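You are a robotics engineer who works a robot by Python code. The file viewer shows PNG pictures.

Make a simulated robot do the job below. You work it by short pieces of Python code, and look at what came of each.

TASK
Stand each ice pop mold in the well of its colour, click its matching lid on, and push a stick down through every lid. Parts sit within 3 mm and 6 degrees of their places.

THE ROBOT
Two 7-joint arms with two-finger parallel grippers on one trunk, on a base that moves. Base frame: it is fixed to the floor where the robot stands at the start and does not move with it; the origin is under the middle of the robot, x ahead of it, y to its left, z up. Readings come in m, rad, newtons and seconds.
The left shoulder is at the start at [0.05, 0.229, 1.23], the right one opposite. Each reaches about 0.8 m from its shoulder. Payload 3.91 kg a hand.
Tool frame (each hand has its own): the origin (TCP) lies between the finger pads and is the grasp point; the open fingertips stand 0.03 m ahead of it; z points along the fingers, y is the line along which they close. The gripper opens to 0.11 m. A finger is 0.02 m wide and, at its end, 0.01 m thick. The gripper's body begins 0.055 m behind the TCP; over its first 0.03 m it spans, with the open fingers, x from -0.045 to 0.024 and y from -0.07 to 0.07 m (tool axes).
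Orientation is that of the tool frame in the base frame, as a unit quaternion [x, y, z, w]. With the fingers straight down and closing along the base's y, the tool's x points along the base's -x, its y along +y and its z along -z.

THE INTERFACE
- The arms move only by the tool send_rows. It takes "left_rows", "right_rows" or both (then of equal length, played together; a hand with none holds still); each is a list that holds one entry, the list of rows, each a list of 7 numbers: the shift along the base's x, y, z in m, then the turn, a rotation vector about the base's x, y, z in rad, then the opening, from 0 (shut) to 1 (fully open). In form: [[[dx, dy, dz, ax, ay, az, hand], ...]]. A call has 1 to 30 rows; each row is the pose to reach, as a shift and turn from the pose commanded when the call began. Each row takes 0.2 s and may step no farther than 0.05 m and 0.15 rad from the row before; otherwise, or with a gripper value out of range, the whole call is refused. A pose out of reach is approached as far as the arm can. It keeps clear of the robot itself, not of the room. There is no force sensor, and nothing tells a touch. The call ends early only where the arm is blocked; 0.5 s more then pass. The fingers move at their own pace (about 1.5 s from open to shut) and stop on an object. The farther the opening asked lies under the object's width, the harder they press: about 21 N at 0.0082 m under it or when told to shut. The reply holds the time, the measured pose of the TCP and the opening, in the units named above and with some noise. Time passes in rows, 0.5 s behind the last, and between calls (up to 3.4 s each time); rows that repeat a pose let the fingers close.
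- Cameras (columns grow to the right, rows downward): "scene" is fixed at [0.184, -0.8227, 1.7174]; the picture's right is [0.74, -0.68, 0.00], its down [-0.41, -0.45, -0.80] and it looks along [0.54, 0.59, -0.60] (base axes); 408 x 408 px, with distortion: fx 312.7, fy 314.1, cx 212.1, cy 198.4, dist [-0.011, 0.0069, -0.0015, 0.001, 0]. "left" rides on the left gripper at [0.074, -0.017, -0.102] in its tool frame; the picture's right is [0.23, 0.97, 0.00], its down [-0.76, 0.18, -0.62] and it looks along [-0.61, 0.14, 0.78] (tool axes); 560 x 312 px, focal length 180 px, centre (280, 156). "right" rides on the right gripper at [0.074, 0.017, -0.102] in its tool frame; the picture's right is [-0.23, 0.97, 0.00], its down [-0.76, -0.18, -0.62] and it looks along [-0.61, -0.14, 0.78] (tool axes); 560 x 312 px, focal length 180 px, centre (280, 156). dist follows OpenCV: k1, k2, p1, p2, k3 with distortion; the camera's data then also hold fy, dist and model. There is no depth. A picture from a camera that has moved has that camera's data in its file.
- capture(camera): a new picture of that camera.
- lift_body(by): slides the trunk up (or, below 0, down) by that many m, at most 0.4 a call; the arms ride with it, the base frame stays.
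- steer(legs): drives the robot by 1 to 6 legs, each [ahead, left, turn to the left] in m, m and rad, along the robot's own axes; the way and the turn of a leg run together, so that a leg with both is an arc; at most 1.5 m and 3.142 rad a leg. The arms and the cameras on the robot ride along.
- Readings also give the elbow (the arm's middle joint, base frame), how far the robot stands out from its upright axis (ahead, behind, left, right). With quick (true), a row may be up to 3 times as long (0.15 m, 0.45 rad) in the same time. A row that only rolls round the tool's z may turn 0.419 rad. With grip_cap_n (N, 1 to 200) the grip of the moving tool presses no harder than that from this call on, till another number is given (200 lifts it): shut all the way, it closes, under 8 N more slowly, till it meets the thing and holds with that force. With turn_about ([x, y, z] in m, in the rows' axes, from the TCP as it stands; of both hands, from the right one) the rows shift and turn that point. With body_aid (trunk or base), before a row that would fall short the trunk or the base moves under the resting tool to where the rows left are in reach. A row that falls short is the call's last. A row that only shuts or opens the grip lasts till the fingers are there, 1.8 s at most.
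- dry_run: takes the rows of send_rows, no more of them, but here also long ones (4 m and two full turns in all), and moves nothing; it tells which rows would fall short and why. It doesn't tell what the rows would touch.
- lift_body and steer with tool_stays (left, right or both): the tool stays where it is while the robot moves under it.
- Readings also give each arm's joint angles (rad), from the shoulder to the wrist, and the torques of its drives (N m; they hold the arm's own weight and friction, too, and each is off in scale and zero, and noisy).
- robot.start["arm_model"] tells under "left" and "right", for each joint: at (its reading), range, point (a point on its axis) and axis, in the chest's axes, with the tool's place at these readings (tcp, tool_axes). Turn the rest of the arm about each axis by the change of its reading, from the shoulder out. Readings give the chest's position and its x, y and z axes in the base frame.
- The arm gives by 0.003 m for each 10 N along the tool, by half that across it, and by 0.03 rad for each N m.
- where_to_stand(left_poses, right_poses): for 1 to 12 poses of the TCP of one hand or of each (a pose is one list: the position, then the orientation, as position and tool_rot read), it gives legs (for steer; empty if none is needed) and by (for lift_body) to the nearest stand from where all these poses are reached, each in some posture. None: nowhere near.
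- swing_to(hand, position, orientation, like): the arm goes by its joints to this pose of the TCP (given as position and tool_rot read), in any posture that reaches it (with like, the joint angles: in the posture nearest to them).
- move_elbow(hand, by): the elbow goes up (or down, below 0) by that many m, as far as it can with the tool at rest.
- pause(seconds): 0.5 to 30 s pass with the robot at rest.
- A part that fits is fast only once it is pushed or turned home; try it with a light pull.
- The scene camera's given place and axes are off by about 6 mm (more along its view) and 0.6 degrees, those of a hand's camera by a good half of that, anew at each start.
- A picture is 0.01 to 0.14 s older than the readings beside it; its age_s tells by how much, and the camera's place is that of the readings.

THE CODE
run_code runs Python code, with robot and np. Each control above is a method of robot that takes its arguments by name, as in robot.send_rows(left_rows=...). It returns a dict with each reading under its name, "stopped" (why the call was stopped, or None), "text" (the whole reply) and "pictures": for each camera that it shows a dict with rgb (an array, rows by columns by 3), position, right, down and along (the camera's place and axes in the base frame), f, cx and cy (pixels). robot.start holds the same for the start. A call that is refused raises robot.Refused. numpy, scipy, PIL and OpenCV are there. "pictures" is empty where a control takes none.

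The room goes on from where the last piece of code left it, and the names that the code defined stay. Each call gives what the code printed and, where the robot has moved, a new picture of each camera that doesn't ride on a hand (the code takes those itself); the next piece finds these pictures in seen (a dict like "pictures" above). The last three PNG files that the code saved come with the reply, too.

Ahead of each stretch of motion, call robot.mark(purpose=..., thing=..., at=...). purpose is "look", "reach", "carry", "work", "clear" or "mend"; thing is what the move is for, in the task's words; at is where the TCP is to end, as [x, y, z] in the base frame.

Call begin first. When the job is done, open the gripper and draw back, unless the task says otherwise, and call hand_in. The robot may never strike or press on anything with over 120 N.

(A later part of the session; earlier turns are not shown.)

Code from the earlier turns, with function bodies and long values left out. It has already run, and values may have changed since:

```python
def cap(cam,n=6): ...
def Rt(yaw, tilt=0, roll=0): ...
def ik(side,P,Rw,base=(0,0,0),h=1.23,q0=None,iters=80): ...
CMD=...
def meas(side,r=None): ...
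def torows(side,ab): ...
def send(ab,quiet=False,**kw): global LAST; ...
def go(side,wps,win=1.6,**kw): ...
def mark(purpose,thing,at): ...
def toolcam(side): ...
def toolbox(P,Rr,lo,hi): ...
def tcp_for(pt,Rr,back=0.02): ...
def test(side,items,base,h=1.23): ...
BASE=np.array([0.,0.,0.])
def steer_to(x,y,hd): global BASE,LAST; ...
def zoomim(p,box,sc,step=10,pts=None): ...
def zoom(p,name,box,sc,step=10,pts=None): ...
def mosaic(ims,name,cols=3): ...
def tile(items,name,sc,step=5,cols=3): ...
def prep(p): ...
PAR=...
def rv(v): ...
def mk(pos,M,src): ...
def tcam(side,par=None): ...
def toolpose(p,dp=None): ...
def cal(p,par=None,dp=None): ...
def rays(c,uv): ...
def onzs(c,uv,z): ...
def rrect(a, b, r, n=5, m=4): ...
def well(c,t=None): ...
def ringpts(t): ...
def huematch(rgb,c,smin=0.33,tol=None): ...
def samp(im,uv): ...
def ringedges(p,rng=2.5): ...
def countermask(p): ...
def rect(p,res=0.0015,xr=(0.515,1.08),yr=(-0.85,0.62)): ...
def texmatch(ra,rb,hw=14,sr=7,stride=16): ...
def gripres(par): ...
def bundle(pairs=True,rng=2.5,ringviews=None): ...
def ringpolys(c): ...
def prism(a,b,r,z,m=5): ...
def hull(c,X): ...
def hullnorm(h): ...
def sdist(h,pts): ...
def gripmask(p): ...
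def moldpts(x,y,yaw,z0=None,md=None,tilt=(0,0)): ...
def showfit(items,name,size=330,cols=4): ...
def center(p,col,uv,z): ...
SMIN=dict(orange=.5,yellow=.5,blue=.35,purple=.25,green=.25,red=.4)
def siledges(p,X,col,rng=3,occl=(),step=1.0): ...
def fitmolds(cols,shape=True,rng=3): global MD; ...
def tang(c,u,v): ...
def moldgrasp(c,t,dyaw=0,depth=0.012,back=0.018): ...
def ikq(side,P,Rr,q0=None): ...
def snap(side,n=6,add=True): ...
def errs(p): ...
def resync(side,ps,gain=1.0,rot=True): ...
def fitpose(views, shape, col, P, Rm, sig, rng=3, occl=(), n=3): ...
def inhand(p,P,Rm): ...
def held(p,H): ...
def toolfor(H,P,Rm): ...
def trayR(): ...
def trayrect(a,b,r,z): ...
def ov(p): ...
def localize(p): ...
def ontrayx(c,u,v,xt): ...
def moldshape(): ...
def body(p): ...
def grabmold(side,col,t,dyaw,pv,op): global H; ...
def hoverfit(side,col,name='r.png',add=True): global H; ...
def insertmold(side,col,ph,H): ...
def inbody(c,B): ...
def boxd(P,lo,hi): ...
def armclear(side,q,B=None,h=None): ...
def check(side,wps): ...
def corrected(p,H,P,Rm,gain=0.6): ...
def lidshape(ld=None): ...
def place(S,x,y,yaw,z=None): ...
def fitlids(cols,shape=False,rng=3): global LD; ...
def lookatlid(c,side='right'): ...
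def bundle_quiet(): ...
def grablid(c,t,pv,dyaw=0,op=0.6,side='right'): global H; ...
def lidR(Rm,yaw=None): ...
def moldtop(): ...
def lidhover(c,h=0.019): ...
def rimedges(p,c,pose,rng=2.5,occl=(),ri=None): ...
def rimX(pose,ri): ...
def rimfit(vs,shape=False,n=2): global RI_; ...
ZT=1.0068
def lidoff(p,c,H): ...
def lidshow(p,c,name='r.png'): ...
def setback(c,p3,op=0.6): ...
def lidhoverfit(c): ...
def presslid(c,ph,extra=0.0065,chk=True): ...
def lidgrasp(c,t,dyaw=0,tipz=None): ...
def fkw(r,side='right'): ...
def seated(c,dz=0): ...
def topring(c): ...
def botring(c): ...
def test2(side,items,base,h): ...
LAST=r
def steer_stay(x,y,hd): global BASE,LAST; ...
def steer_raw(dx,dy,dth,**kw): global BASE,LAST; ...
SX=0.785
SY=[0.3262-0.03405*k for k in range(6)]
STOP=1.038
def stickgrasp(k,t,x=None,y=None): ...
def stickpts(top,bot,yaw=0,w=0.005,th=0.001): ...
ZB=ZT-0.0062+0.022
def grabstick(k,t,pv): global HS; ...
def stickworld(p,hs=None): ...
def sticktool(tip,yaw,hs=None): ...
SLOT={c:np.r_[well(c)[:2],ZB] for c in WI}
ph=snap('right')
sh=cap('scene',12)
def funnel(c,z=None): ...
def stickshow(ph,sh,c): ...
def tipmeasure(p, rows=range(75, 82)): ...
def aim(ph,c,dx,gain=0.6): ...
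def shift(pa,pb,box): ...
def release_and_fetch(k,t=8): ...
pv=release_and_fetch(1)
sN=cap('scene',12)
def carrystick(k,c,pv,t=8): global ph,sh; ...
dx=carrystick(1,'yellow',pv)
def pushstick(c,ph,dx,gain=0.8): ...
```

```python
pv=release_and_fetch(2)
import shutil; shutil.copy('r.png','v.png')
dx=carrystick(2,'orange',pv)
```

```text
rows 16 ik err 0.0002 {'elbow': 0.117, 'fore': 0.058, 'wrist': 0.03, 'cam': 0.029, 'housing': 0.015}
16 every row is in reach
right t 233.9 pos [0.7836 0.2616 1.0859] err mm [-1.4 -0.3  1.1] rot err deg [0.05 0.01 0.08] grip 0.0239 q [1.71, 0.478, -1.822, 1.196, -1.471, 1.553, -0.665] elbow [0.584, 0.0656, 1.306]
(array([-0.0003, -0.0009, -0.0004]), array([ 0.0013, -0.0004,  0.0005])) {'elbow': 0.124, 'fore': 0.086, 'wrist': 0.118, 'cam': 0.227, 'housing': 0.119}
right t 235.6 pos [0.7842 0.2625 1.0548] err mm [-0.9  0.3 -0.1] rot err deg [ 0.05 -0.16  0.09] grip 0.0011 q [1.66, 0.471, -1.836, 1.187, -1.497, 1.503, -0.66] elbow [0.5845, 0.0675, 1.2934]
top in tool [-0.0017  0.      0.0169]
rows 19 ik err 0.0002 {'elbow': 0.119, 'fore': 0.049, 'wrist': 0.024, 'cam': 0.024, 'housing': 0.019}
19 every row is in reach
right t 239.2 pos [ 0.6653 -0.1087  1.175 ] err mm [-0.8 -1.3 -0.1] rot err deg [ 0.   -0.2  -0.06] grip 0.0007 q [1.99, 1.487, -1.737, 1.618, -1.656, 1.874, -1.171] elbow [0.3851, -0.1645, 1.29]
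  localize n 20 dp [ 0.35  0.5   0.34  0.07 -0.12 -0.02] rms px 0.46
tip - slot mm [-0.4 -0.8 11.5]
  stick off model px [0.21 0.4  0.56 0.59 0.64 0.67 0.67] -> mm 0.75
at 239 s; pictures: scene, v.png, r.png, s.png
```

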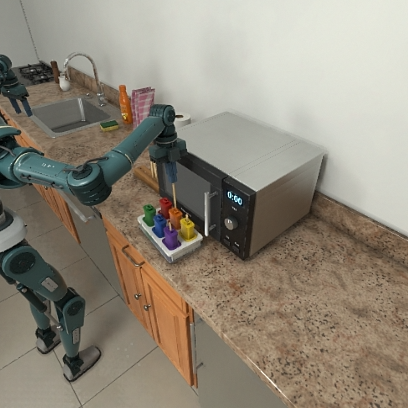

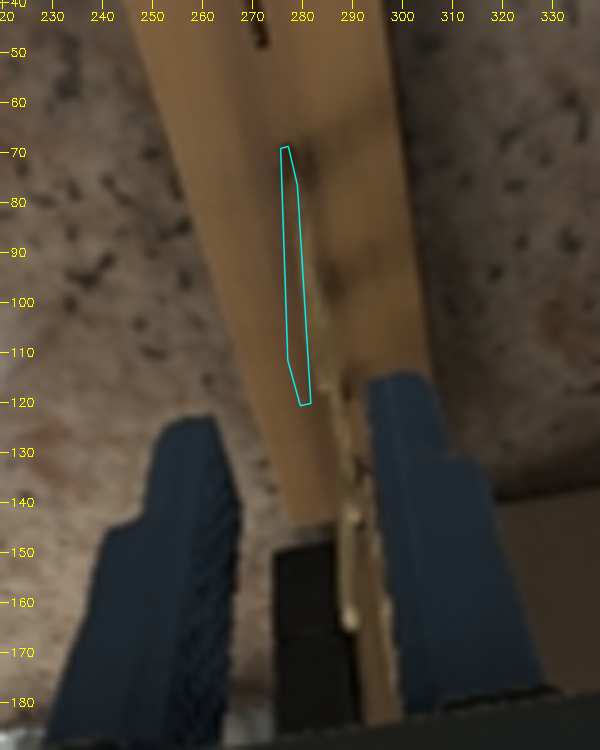

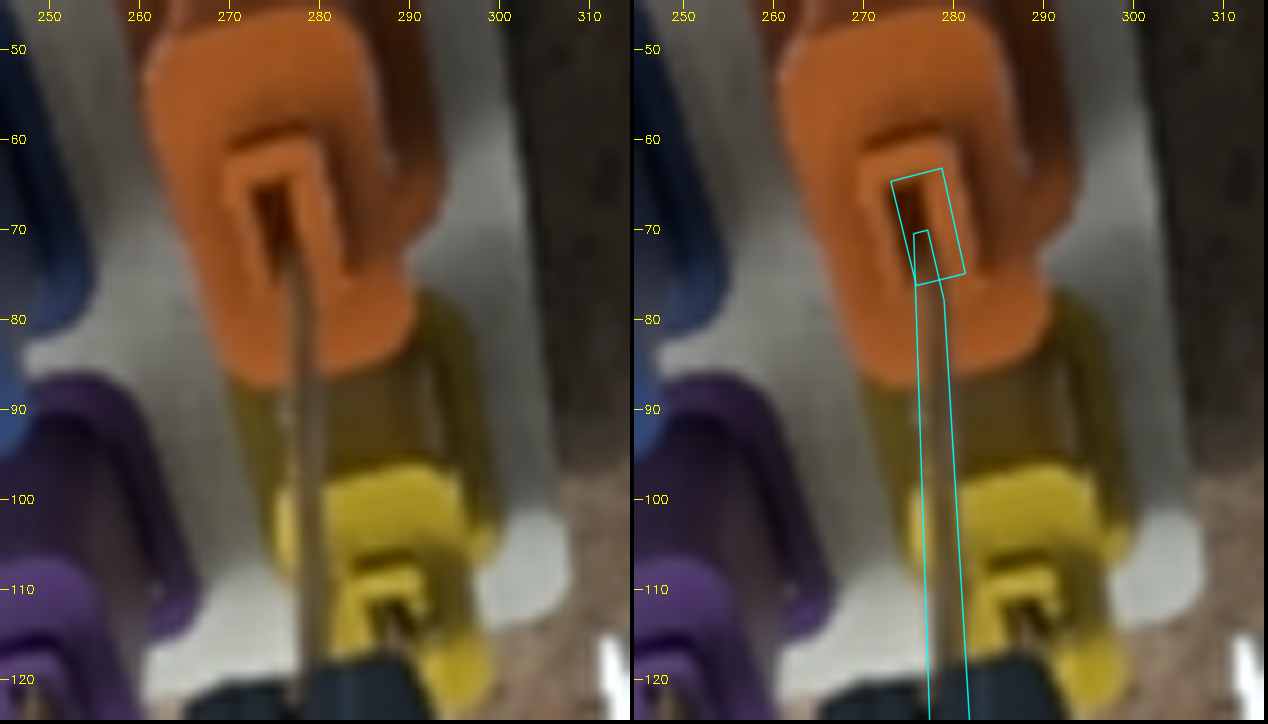

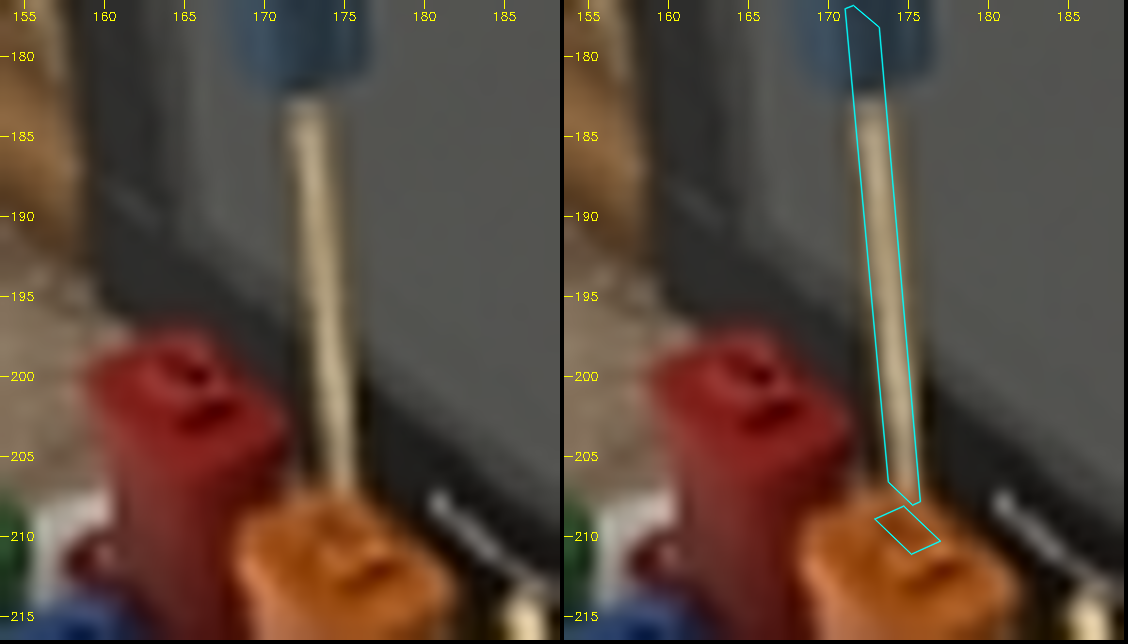

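```python
def refit_slot(c,ph):
    a,b_=stickworld(ph); occ=[stickpts(a,b_,PAR['tray'][3],0.005,0.003)]
    P0=np.r_[SLOT[c][:2],ZT-0.0062]
    Pm,Rm,ED,X=fitpose([ph],lidshape(),c,P0,trayR(),[.002,.002,.0002,.003,.003,.02],rng=2.5,occl=occ)
    SLOT[c]=np.r_[Pm[:2],ZB]; print('  slot - well',np.round((SLOT[c]-well(c))@trayR()*1000,1)[:2]); return X,ED
SMIN['orange']=0.5
X,ED=refit_slot('orange',ph)
showfit([(ph,[X,funnel('orange')],ED[0])],'v.png',500,1)
assert -0.003<((SLOT['orange']-well('orange'))@trayR())[0]<-0.0003
p3=pushstick('orange',ph,0.0008)
```

```text
fit d(mm) [-1.44 -0.93  0.02] deg [ 0.   -0.    1.31] n [53] med px 0.12
  slot - well [-1.4 -0.9]
  tip - slot [ 1.8  0.1 11.5] servo part [ 0.5 -0.8 -0.5]
right t 240.7 pos [ 0.6625 -0.1075  1.1463] err mm [-1.9  0.1  0.8] rot err deg [-0.16 -0.2  -0.15] grip 0.0007 q [1.934, 1.511, -1.761, 1.649, -1.667, 1.796, -1.155] elbow [0.3805, -0.1629, 1.2798]
  depth [ -1.4   0.1 -17.3]
right t 242.3 pos [ 0.6643 -0.106   1.0673] err mm [-0.8  1.6  5.3] rot err deg [-0.25 -0.27 -0.14] grip 0.0007 q [1.772, 1.527, -1.838, 1.669, -1.7, 1.559, -1.122] elbow [0.3784, -0.1652, 1.2748]
  depth [ -0.    1.1 -96.1] give mm [-0.3  1.   5. ] {'elbow': 0.281, 'fore': 0.052, 'wrist': 0.027, 'cam': 0.026, 'housing': 0.021}
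at 242 s; pictures: scene, v.png, r.png
```

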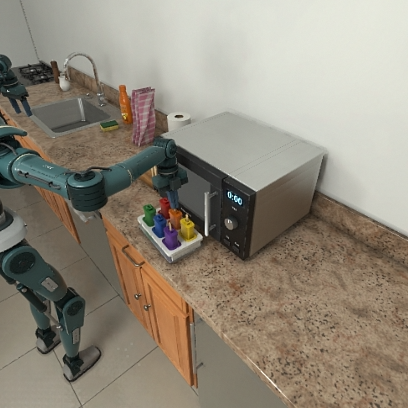

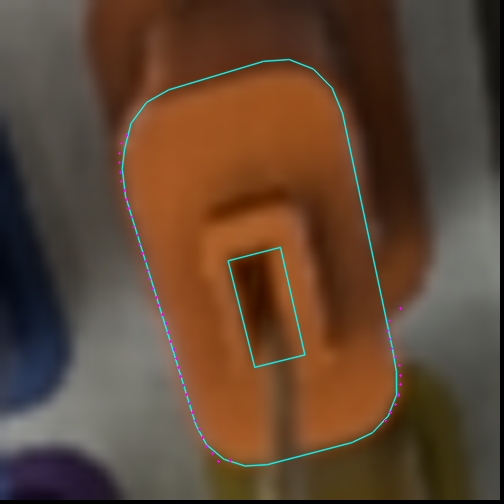

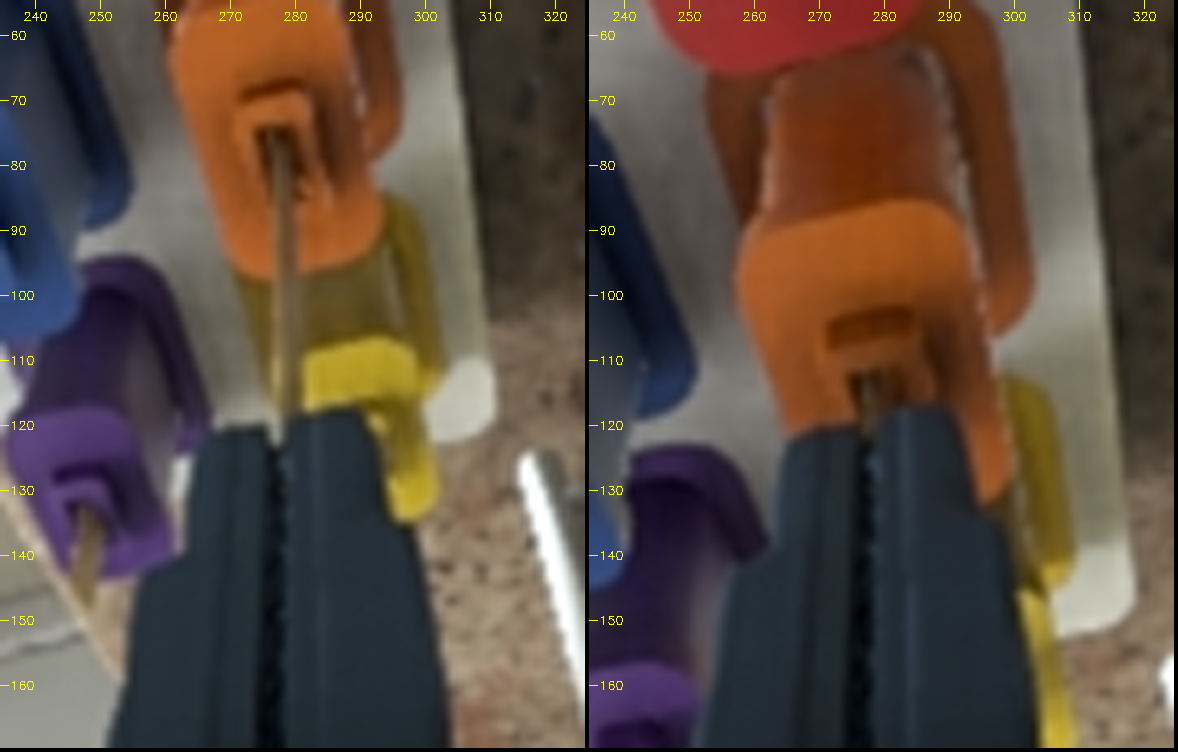

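```python
pv=release_and_fetch(3,7)
dx=carrystick(3,'red',pv,7)
X,ED=refit_slot('red',ph); showfit([(ph,[X,funnel('red')],ED[0])],'v.png',500,1)
print(armclear('right',LAST['right_joint angles']))
```

```text
rows 14 ik err 0.0002 {'elbow': 0.124, 'fore': 0.05, 'wrist': 0.025, 'cam': 0.025, 'housing': 0.02}
14 every row is in reach
right t 246.3 pos [0.7826 0.2273 1.0854] err mm [-2.4 -0.1  0.6] rot err deg [-0.14  0.16 -0.09] grip 0.0241 q [1.662, 0.585, -1.73, 1.253, -1.545, 1.587, -0.696] elbow [0.5757, 0.0346, 1.2954]
(array([-0.0016, -0.0005,  0.    ]), array([-0.0025,  0.0014, -0.0021])) {'elbow': 0.128, 'fore': 0.067, 'wrist': 0.082, 'cam': 0.19, 'housing': 0.083}
right t 248.2 pos [0.7842 0.226  1.0563] err mm [-1.4 -1.6  1.5] rot err deg [-0.14  0.16 -0.09] grip 0.0009 q [1.613, 0.581, -1.744, 1.25, -1.571, 1.534, -0.691] elbow [0.5767, 0.0371, 1.281]
top in tool [-0.0006  0.      0.0175]
rows 17 ik err 0.0002 {'elbow': 0.124, 'fore': 0.045, 'wrist': 0.018, 'cam': 0.018, 'housing': 0.013}
17 every row is in reach
right t 251.4 pos [ 0.6721 -0.0369  1.1749] err mm [-0.3  0.1 -1. ] rot err deg [0.02 0.26 0.07] grip 0.0009 q [1.897, 1.386, -1.656, 1.712, -1.578, 1.869, -0.963] elbow [0.4151, -0.1476, 1.2955]
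  localize n 21 dp [ 0.51 -0.12  0.22 -0.2  -0.18 -0.01] rms px 0.18
tip - slot mm [-0.5 -0.3 11.5]
  stick off model px [1.22 1.16 1.04 0.8  0.68 0.68 0.67] -> mm 1.03
  fit d(mm) [-0.34 -1.59  0.02] deg [ 0.   -0.    1.36] n [57] med px 0.13
  slot - well [-0.3 -1.6]
{'elbow': 0.248, 'fore': 0.135, 'wrist': 0.068, 'cam': 0.066, 'housing': 0.032}
at 251 s; pictures: scene, r.png, s.png, v.png
```

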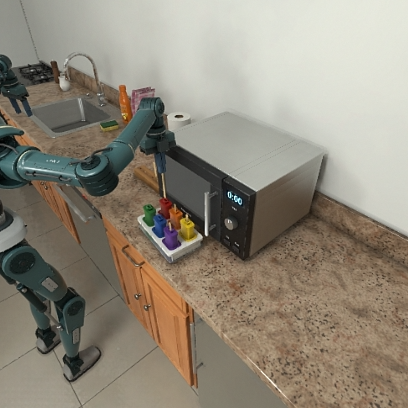

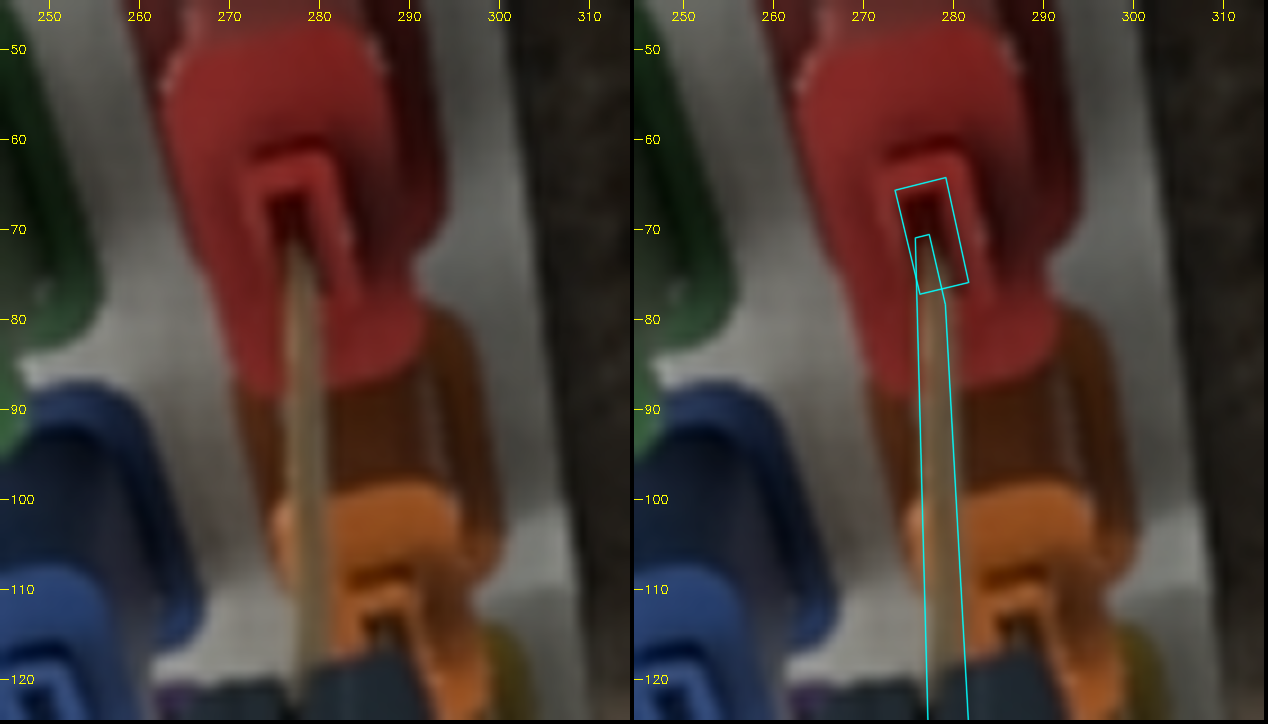

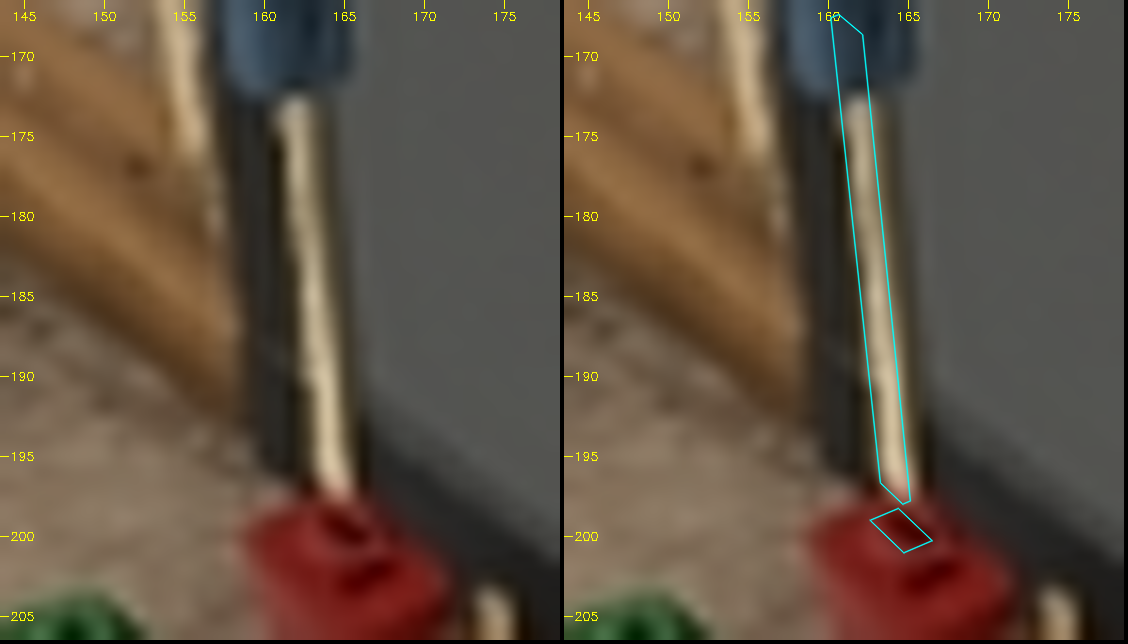

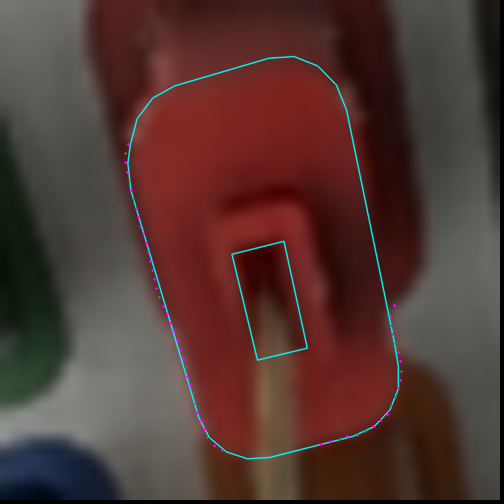

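```python
SLOT['red']=SLOT['red']+trayR()@[0,0.0005,0]
p3=pushstick('red',ph,0.0009)
```

```text
tip - slot [ 0.7  0.8 11.5] servo part [ 0.4 -0.3 -0.5]
right t 252.7 pos [ 0.6717 -0.0379  1.1468] err mm [ 0.  -0.1  0.5] rot err deg [0.02 0.26 0.07] grip 0.0009 q [1.841, 1.412, -1.677, 1.744, -1.6, 1.796, -0.955] elbow [0.4092, -0.1535, 1.2901]
  depth [ -2.1   0.1 -17.4]
right t 254.3 pos [ 0.6717 -0.0373  1.0679] err mm [-0.9  0.6  5.1] rot err deg [-0.07  0.02  0.08] grip 0.0009 q [1.782, 1.421, -1.861, 1.761, -1.655, 1.56, -0.932] elbow [0.4097, -0.1521, 1.28]
  depth [ -1.3  -0.1 -96.7] give mm [-1.  -0.   4.4] {'elbow': 0.257, 'fore': 0.046, 'wrist': 0.019, 'cam': 0.019, 'housing': 0.014}
at 254 s; pictures: scene, r.png
```

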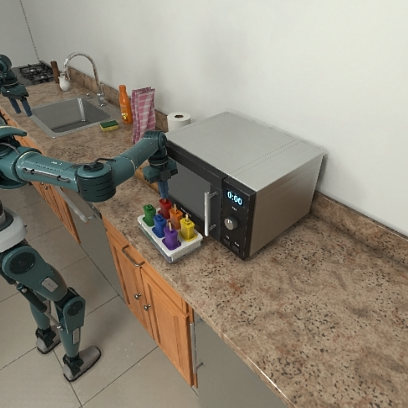

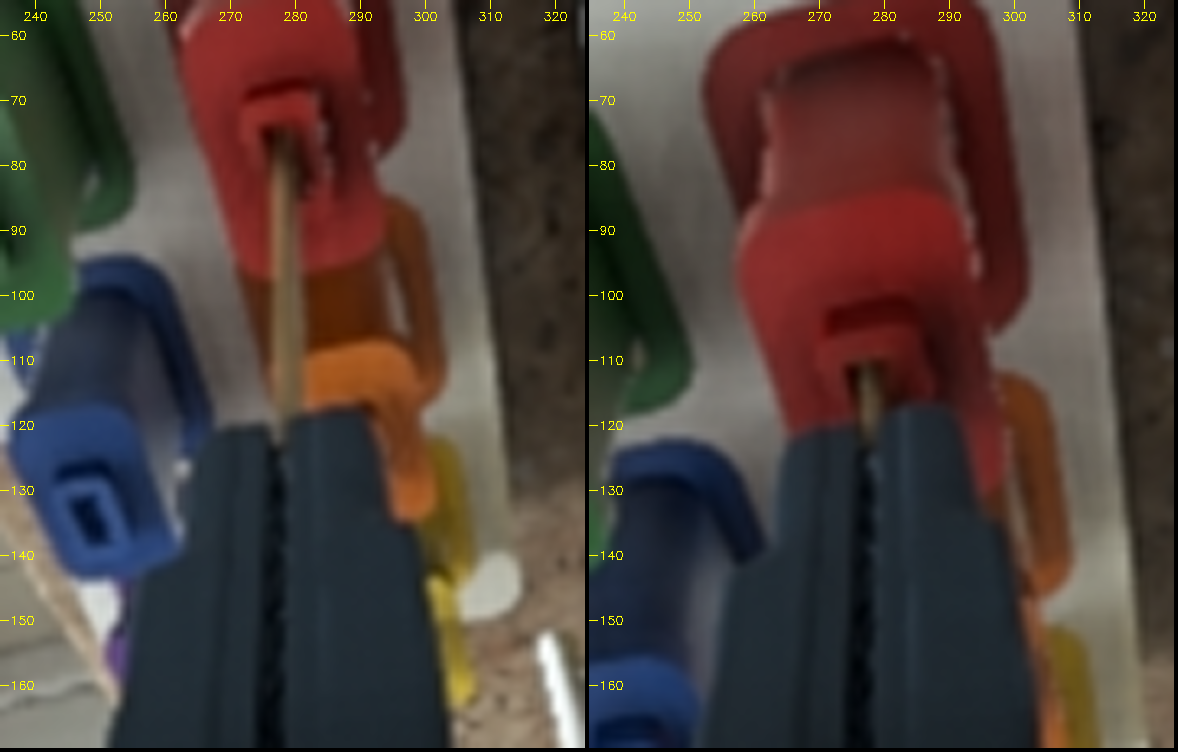

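```python
for k,c,t in [(4,'blue',8),(5,'green',10)]:
    Ps,Rs=stickgrasp(k,t); Rw=Rt(-95.1,t); Pw=tcp_for(SLOT[c]+[0,0,0.012+0.124-0.0065],Rw,0.0235)
    seq=[(CMD['right'][0]+[0,0,.04],CMD['right'][1],0.2),(np.array([0.672,0.17,1.108]),Rs,.2),(Ps,Rs,.2),(Ps+[-0.06,0.01,0.085],Rs,0),(np.array([0.655,0.15,1.18]),Rw,0),(Pw+[0,0.03,0.012],Rw,0),(Pw,Rw,0)]
    print(c,robot.dry_run(right_rows=torows('right',seq))['text']); q=ikq('right',Ps,Rs) if False else ik('right',Ps,Rs,BASE,LAST['chest position'][2],LAST['right_joint angles'])[0]; print(armclear('right',q))
pv=release_and_fetch(4,8)
```

```text
blue every row is in reach
{'elbow': 0.134, 'fore': 0.038, 'wrist': 0.051, 'cam': 0.159, 'housing': 0.051}
green every row is in reach
{'elbow': 0.142, 'fore': 0.025, 'wrist': 0.021, 'cam': 0.129, 'housing': 0.02}
rows 12 ik err 0.0002 {'elbow': 0.133, 'fore': 0.037, 'wrist': 0.018, 'cam': 0.018, 'housing': 0.012}
12 every row is in reach
right t 258.2 pos [0.7838 0.1932 1.0852] err mm [-1.2 -0.6  0.4] rot err deg [-0.11  0.16 -0.09] grip 0.0241 q [1.681, 0.658, -1.761, 1.29, -1.546, 1.583, -0.738] elbow [0.569, 0.0138, 1.2991]
(array([-0.0011, -0.0003,  0.0002]), array([-0.0021,  0.0025, -0.0014])) {'elbow': 0.137, 'fore': 0.057, 'wrist': 0.051, 'cam': 0.159, 'housing': 0.051}
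at 258 s; pictures: scene, r.png
```

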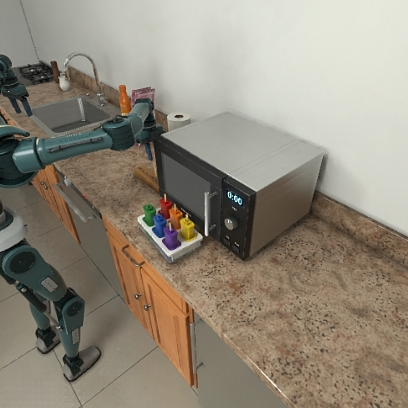

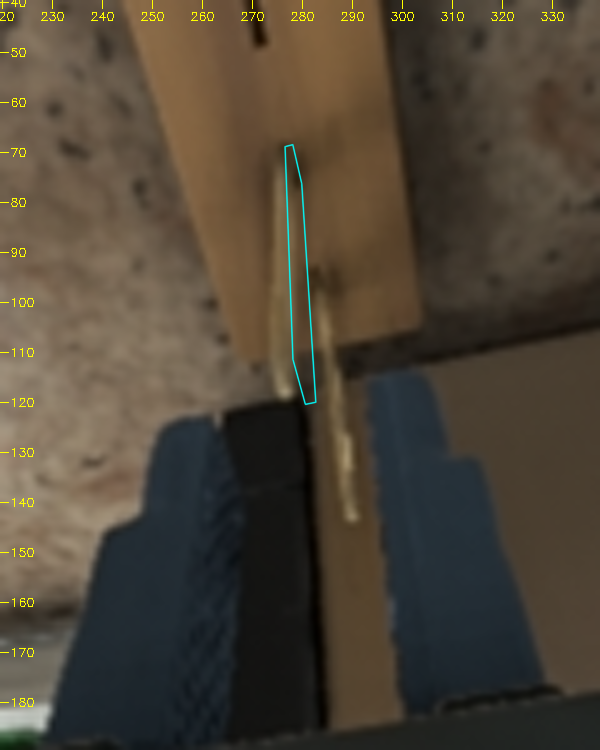

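```python
dx=carrystick(4,'blue',pv,8)
X,ED=refit_slot('blue',ph); showfit([(ph,[X,funnel('blue')],ED[0])],'v.png',500,1)
```

```text
right t 259.9 pos [0.7826 0.1919 1.0543] err mm [-2.8 -2.  -0.4] rot err deg [-0.11  0.16 -0.09] grip 0.0013 q [1.627, 0.656, -1.775, 1.286, -1.574, 1.527, -0.731] elbow [0.5699, 0.0132, 1.2856]
top in tool [0.0006 0.     0.0157]
rows 18 ik err 0.0002 {'elbow': 0.133, 'fore': 0.04, 'wrist': 0.051, 'cam': 0.09, 'housing': 0.051}
18 every row is in reach
right t 263.4 pos [ 0.5983 -0.1045  1.1752] err mm [-1.9 -0.6  1. ] rot err deg [ 0.12 -0.05 -0.16] grip 0.001 q [1.913, 1.677, -1.578, 1.874, -1.635, 1.963, -1.107] elbow [0.3335, -0.176, 1.267]
  localize n 30 dp [ 0.25  0.54  0.31  0.06 -0.13 -0.13] rms px 0.48
tip - slot mm [-1.9 -0.8 12.7]
  stick off model px [1.35 1.23 1.2  1.21 1.21 1.21 1.21] -> mm 1.53
  fit d(mm) [ 0.04 -2.29  0.  ] deg [ 0.02 -0.    2.78] n [68] med px 0.47
  slot - well [ 0.  -2.3]
at 263 s; pictures: scene, r.png, s.png, v.png
```

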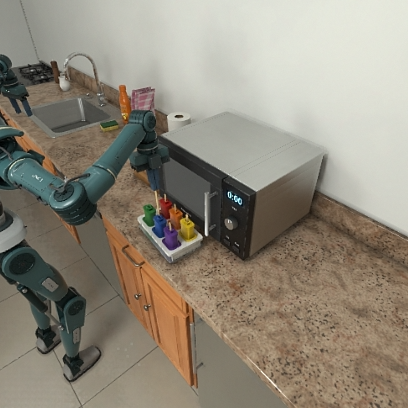

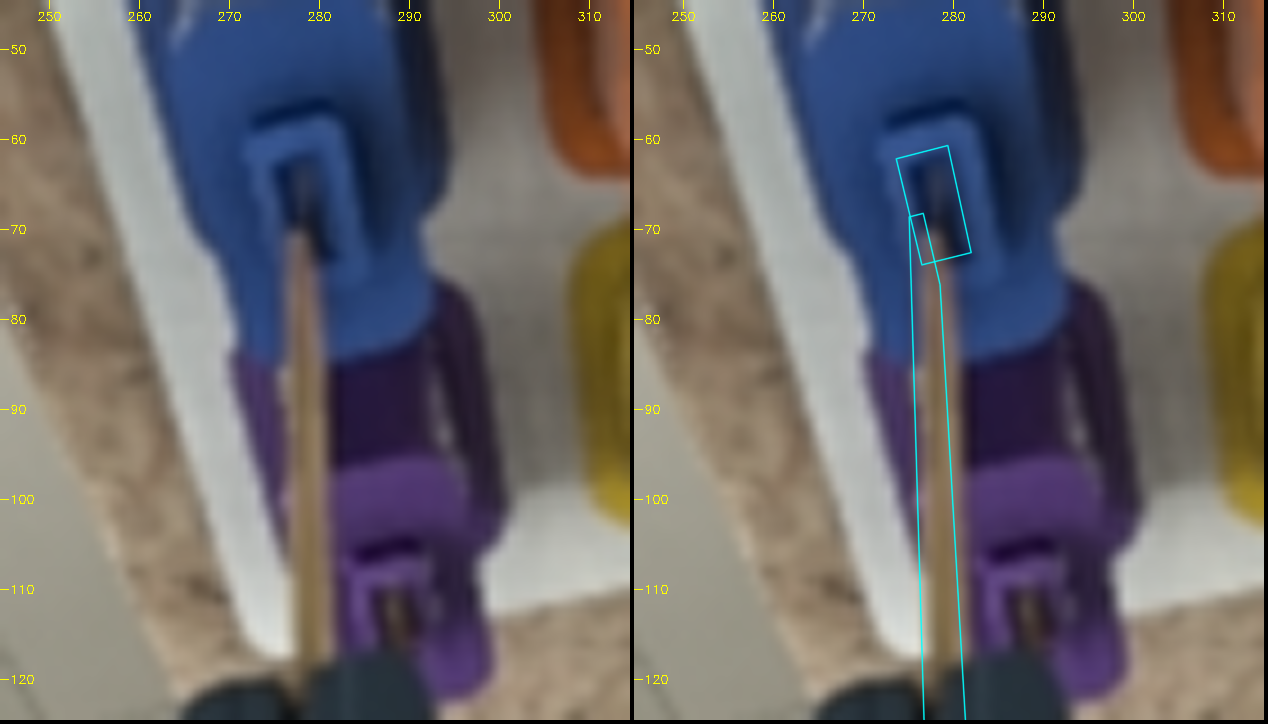

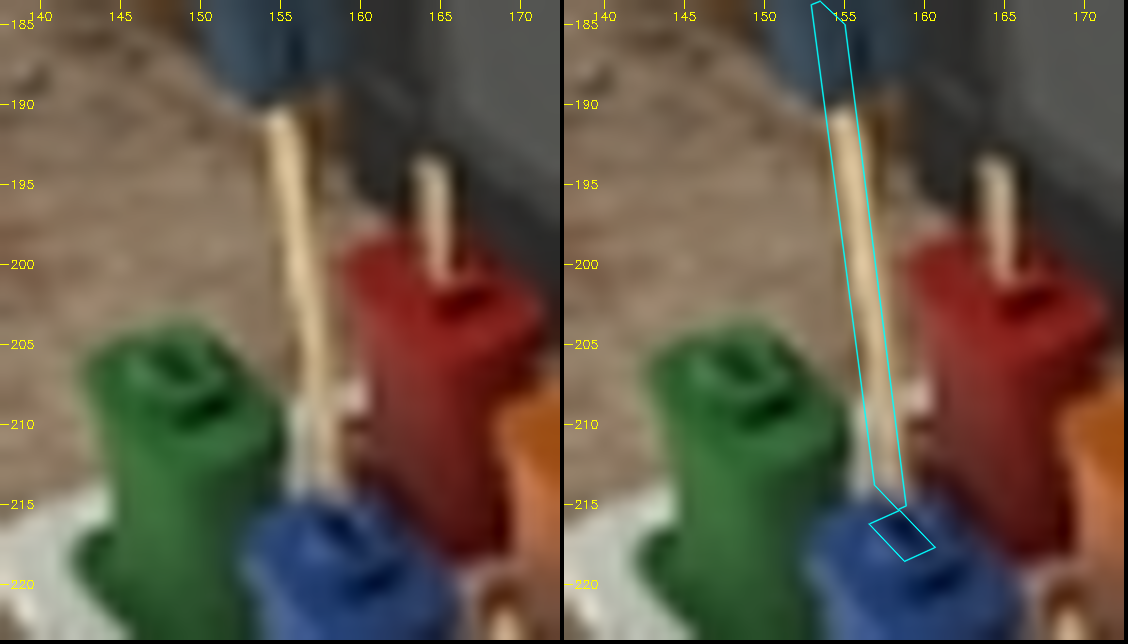

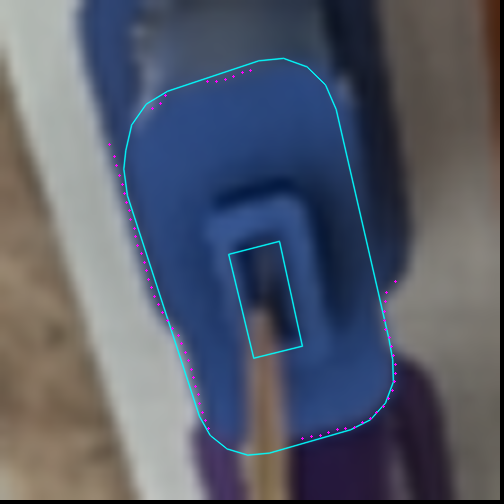

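```python
print(SLOT, dx)
print({c:well(c) for c in SLOT})
print(CMD['right'])
```

```text
{'green': array([ 0.6075, -0.0339,  1.0226]), 'blue': array([ 0.6009, -0.1078,  1.0226]), 'purple': array([ 0.5947, -0.1772,  1.0226]), 'red': array([ 0.6727, -0.0408,  1.0226]), 'orange': array([ 0.6652, -0.1122,  1.0226]), 'yellow': array([ 0.6603, -0.1831,  1.0226])} 0.001525014528293174
{'green': array([ 0.6075, -0.0339,  0.9598]), 'blue': array([ 0.6011, -0.1055,  0.9598]), 'purple': array([ 0.5947, -0.1772,  0.9598]), 'red': array([ 0.6731, -0.0397,  0.9598]), 'orange': array([ 0.6667, -0.1114,  0.9598]), 'yellow': array([ 0.6603, -0.1831,  0.9598])}
[array([ 0.6002, -0.1039,  1.1742]), Rotation.from_matrix(array([[ 0.0884,  0.996 , -0.0125],
                            [ 0.9861, -0.0892, -0.14  ],
                            [-0.1406,  0.    , -0.9901]])), 0.0]
at 263 s; pictures: none, as the robot has not moved
```

```python
SLOT['blue']=np.r_[well('blue')[:2],ZB]+trayR()@[0.0007,-0.0006,0]
stickshow(ph,sh,'blue')
print(stickworld(ph), SLOT['blue'])
```

```text
tip - slot mm [-2.6 -0.2 12.7]
(array([ 0.5991, -0.1064,  1.1593]), array([ 0.5992, -0.1062,  1.0353])) [ 0.6017 -0.1062  1.0226]
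at 263 s; pictures: r.png, s.png
```

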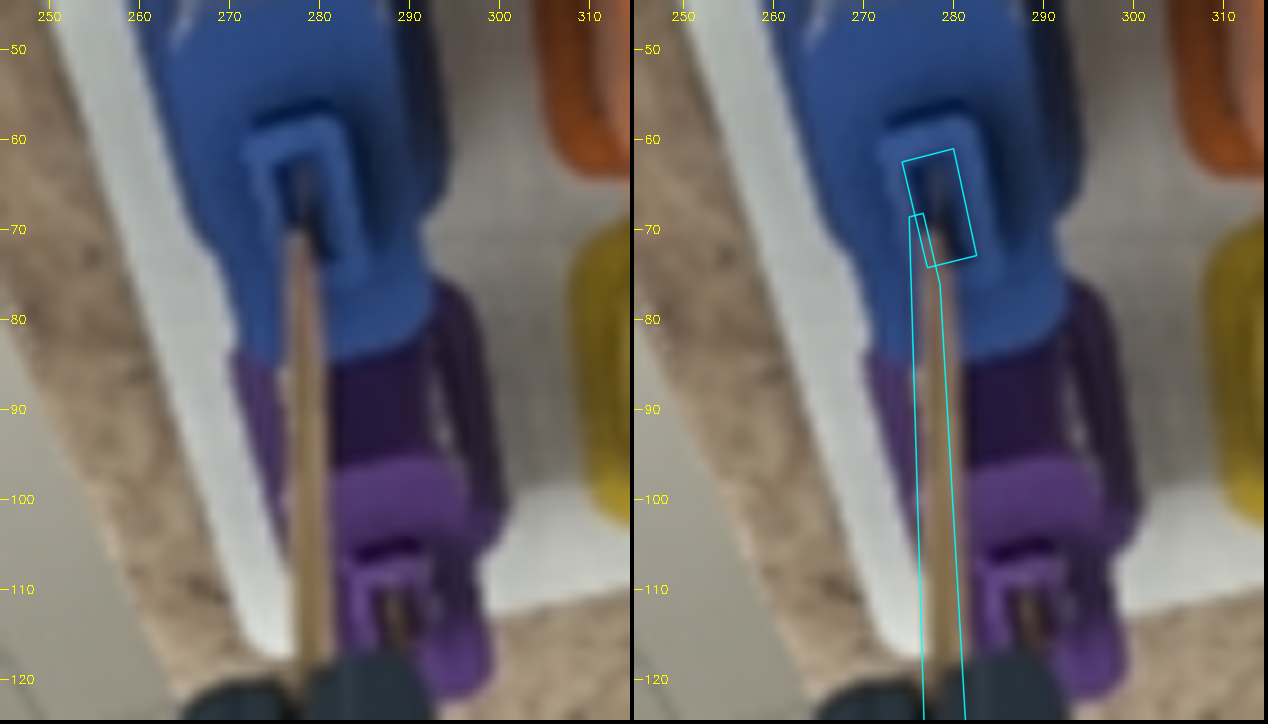

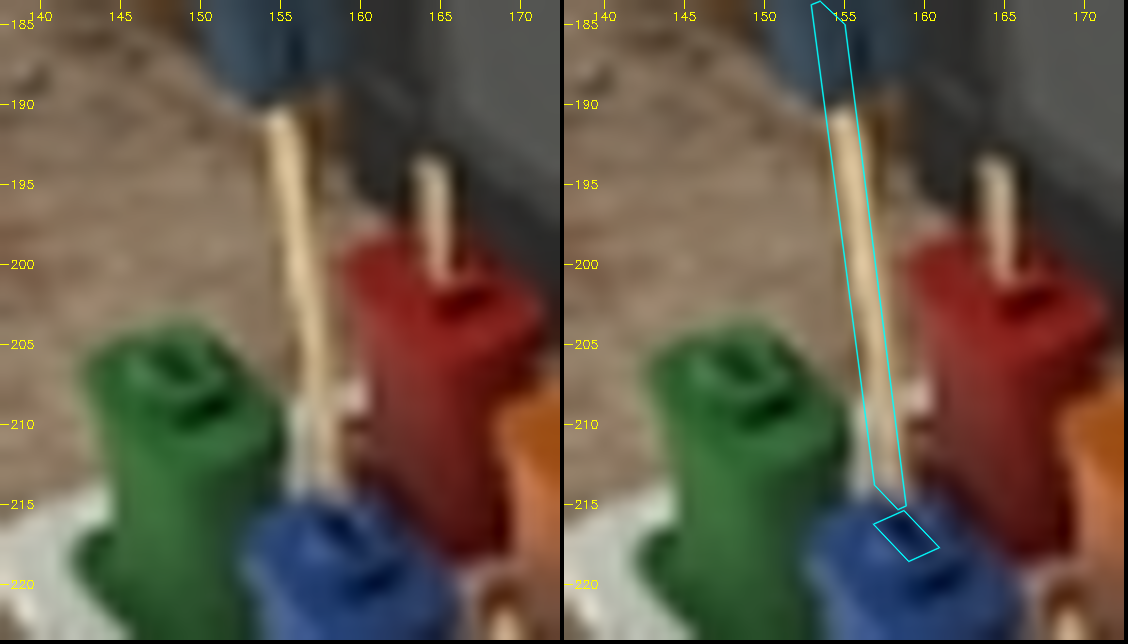

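```python
p3=pushstick('blue',ph,0.0014)
print(LAST.get('stopped'))
```

```text
tip - slot [-1.2 -0.2 12.7] servo part [-0.9 -0.6  0.7]
right t 264.8 pos [ 0.5998 -0.1053  1.1442] err mm [-1.4 -1.4  0.6] rot err deg [ 0.13 -0.06 -0.24] grip 0.001 q [1.855, 1.698, -1.621, 1.894, -1.658, 1.868, -1.101] elbow [0.3235, -0.1791, 1.2646]
  depth [ -1.2  -0.5 -18.2]
right t 266.4 pos [ 0.6031 -0.1033  1.0656] err mm [0.5 0.8 5.5] rot err deg [-0.21 -0.19  0.01] grip 0.001 q [1.705, 1.714, -1.744, 1.909, -1.73, 1.606, -1.073] elbow [0.3203, -0.1821, 1.2651]
  depth [  1.5   0.7 -96.6] give mm [0.4 0.4 5.4] {'elbow': 0.33, 'fore': 0.105, 'wrist': 0.088, 'cam': 0.087, 'housing': 0.082}
None
at 266 s; pictures: scene, r.png
```

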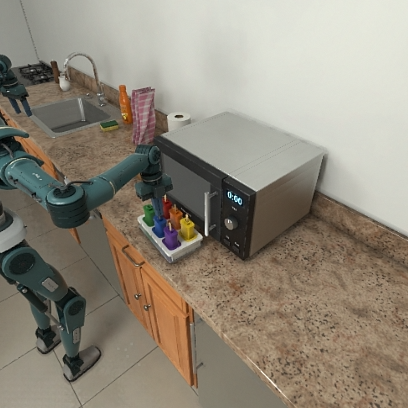

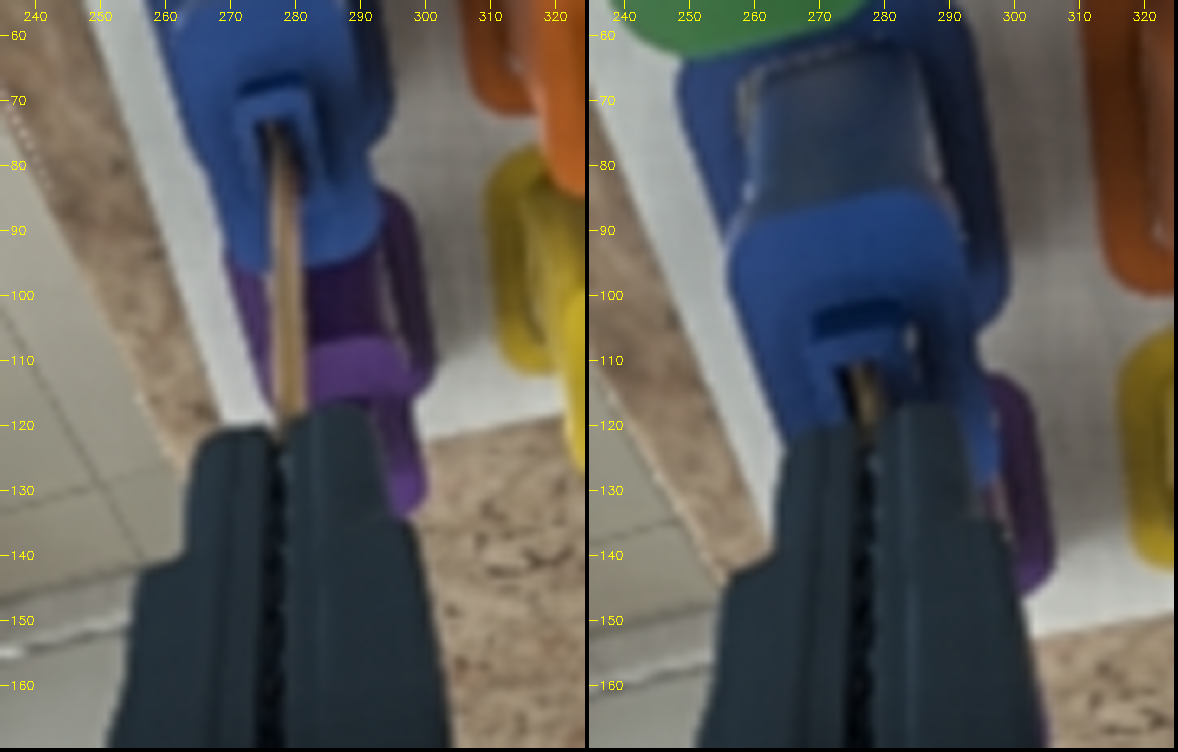

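```python
pv=release_and_fetch(5,10)
```

```text
rows 14 ik err 0.0002 {'elbow': 0.138, 'fore': 0.021, 'wrist': 0.021, 'cam': 0.083, 'housing': 0.02}
14 every row is in reach
right t 270.3 pos [0.7848 0.1589 1.0849] err mm [-0.2 -1.6  0.3] rot err deg [ 0.1   0.13 -0.42] grip 0.024 q [1.669, 0.726, -1.719, 1.307, -1.599, 1.632, -0.78] elbow [0.5586, -0.0046, 1.2891]
(array([ 0.0004, -0.0015, -0.0001]), array([ 0.0025,  0.0019, -0.0068])) {'elbow': 0.141, 'fore': 0.043, 'wrist': 0.02, 'cam': 0.127, 'housing': 0.019}
at 270 s; pictures: scene, r.png
```

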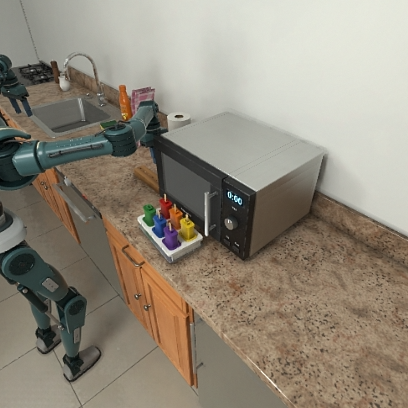

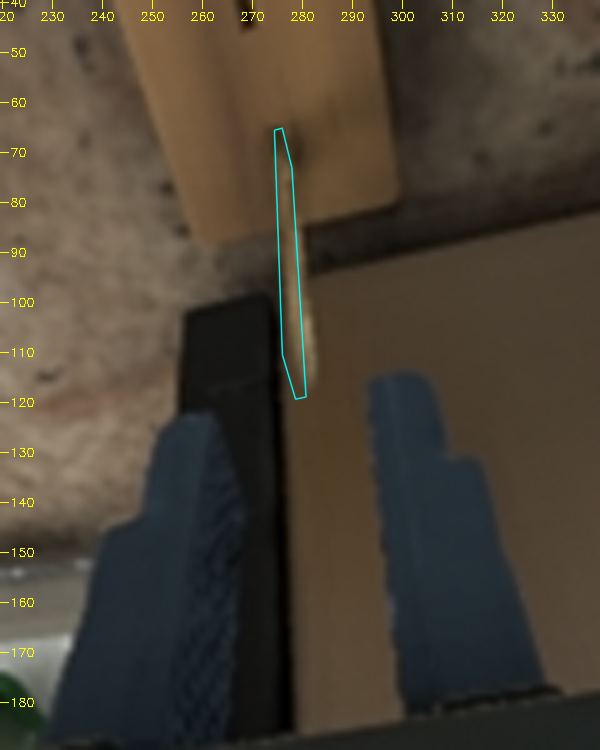

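```python
dx=carrystick(5,'green',pv,10)
```

```text
right t 272.2 pos [0.7842 0.1599 1.0554] err mm [-0.6 -1.2  0.7] rot err deg [0.1  0.17 0.07] grip 0.0012 q [1.616, 0.726, -1.731, 1.314, -1.625, 1.578, -0.775] elbow [0.5588, -0.0043, 1.2759]
top in tool [-0.      0.      0.0168]
rows 16 ik err 0.0002 {'elbow': 0.138, 'fore': 0.025, 'wrist': 0.022, 'cam': 0.083, 'housing': 0.021}
16 every row is in reach
right t 275.4 pos [ 0.6058 -0.0325  1.1754] err mm [-1.  -1.5  0.3] rot err deg [ 0.09 -0.04 -0.  ] grip 0.0012 q [1.88, 1.536, -1.573, 1.991, -1.566, 1.963, -0.838] elbow [0.3733, -0.1666, 1.2772]
  localize n 38 dp [ 0.57  0.5   0.4  -0.1  -0.2  -0.03] rms px 0.18
tip - slot mm [ 0.  -0.6 12. ]
  stick off model px [0.94 0.94 0.94 0.96 1.01 0.94 0.94] -> mm 1.18
at 275 s; pictures: scene, r.png, s.png
```

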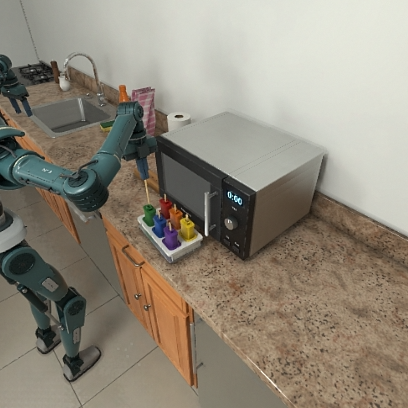

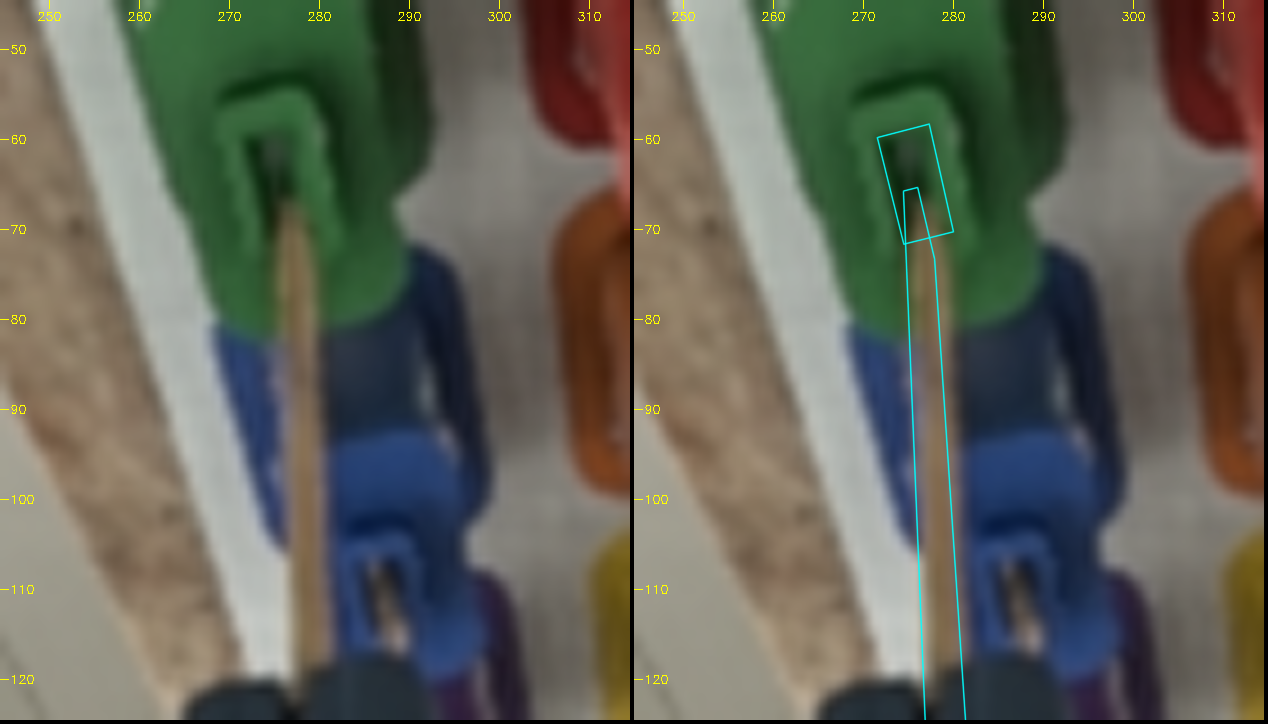

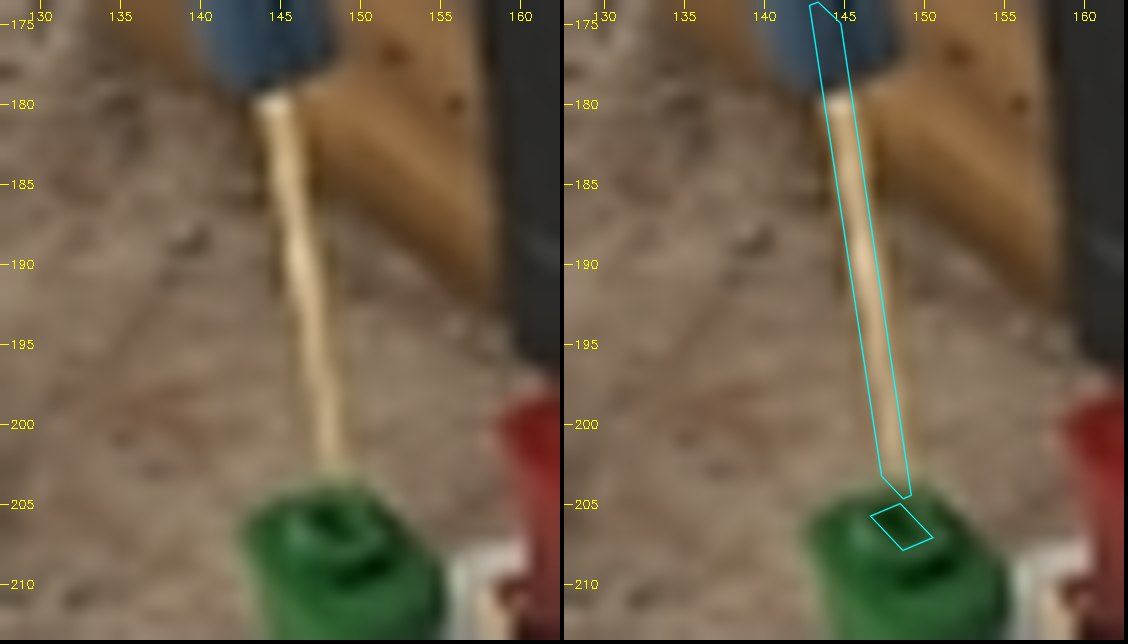

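```python
SLOT['green']=SLOT['green']+trayR()@[-0.0002,0,0]
p3=pushstick('green',ph,dx)
print(LAST.get('stopped'))
```

```text
tip - slot [ 1.4 -0.6 12. ] servo part [ 1.  -0.6 -0. ]
right t 276.8 pos [ 0.6042 -0.0321  1.1458] err mm [-1.4 -1.7  0.7] rot err deg [ 0.09 -0.04 -0.  ] grip 0.0012 q [1.82, 1.567, -1.606, 2.026, -1.604, 1.88, -0.833] elbow [0.3665, -0.1697, 1.2732]
  depth [ -2.5  -1.4 -17.3]
right t 278.5 pos [ 0.6061 -0.0309  1.0667] err mm [-0.7 -0.4  5.1] rot err deg [-0.25 -0.36 -0.14] grip 0.0012 q [1.651, 1.581, -1.707, 2.046, -1.726, 1.641, -0.805] elbow [0.3578, -0.1685, 1.269]
  depth [ -0.8  -0.7 -97.3] give mm [-0.8 -0.5  4.2] {'elbow': 0.294, 'fore': 0.102, 'wrist': 0.085, 'cam': 0.084, 'housing': 0.079}
None
at 279 s; pictures: scene, r.png
```

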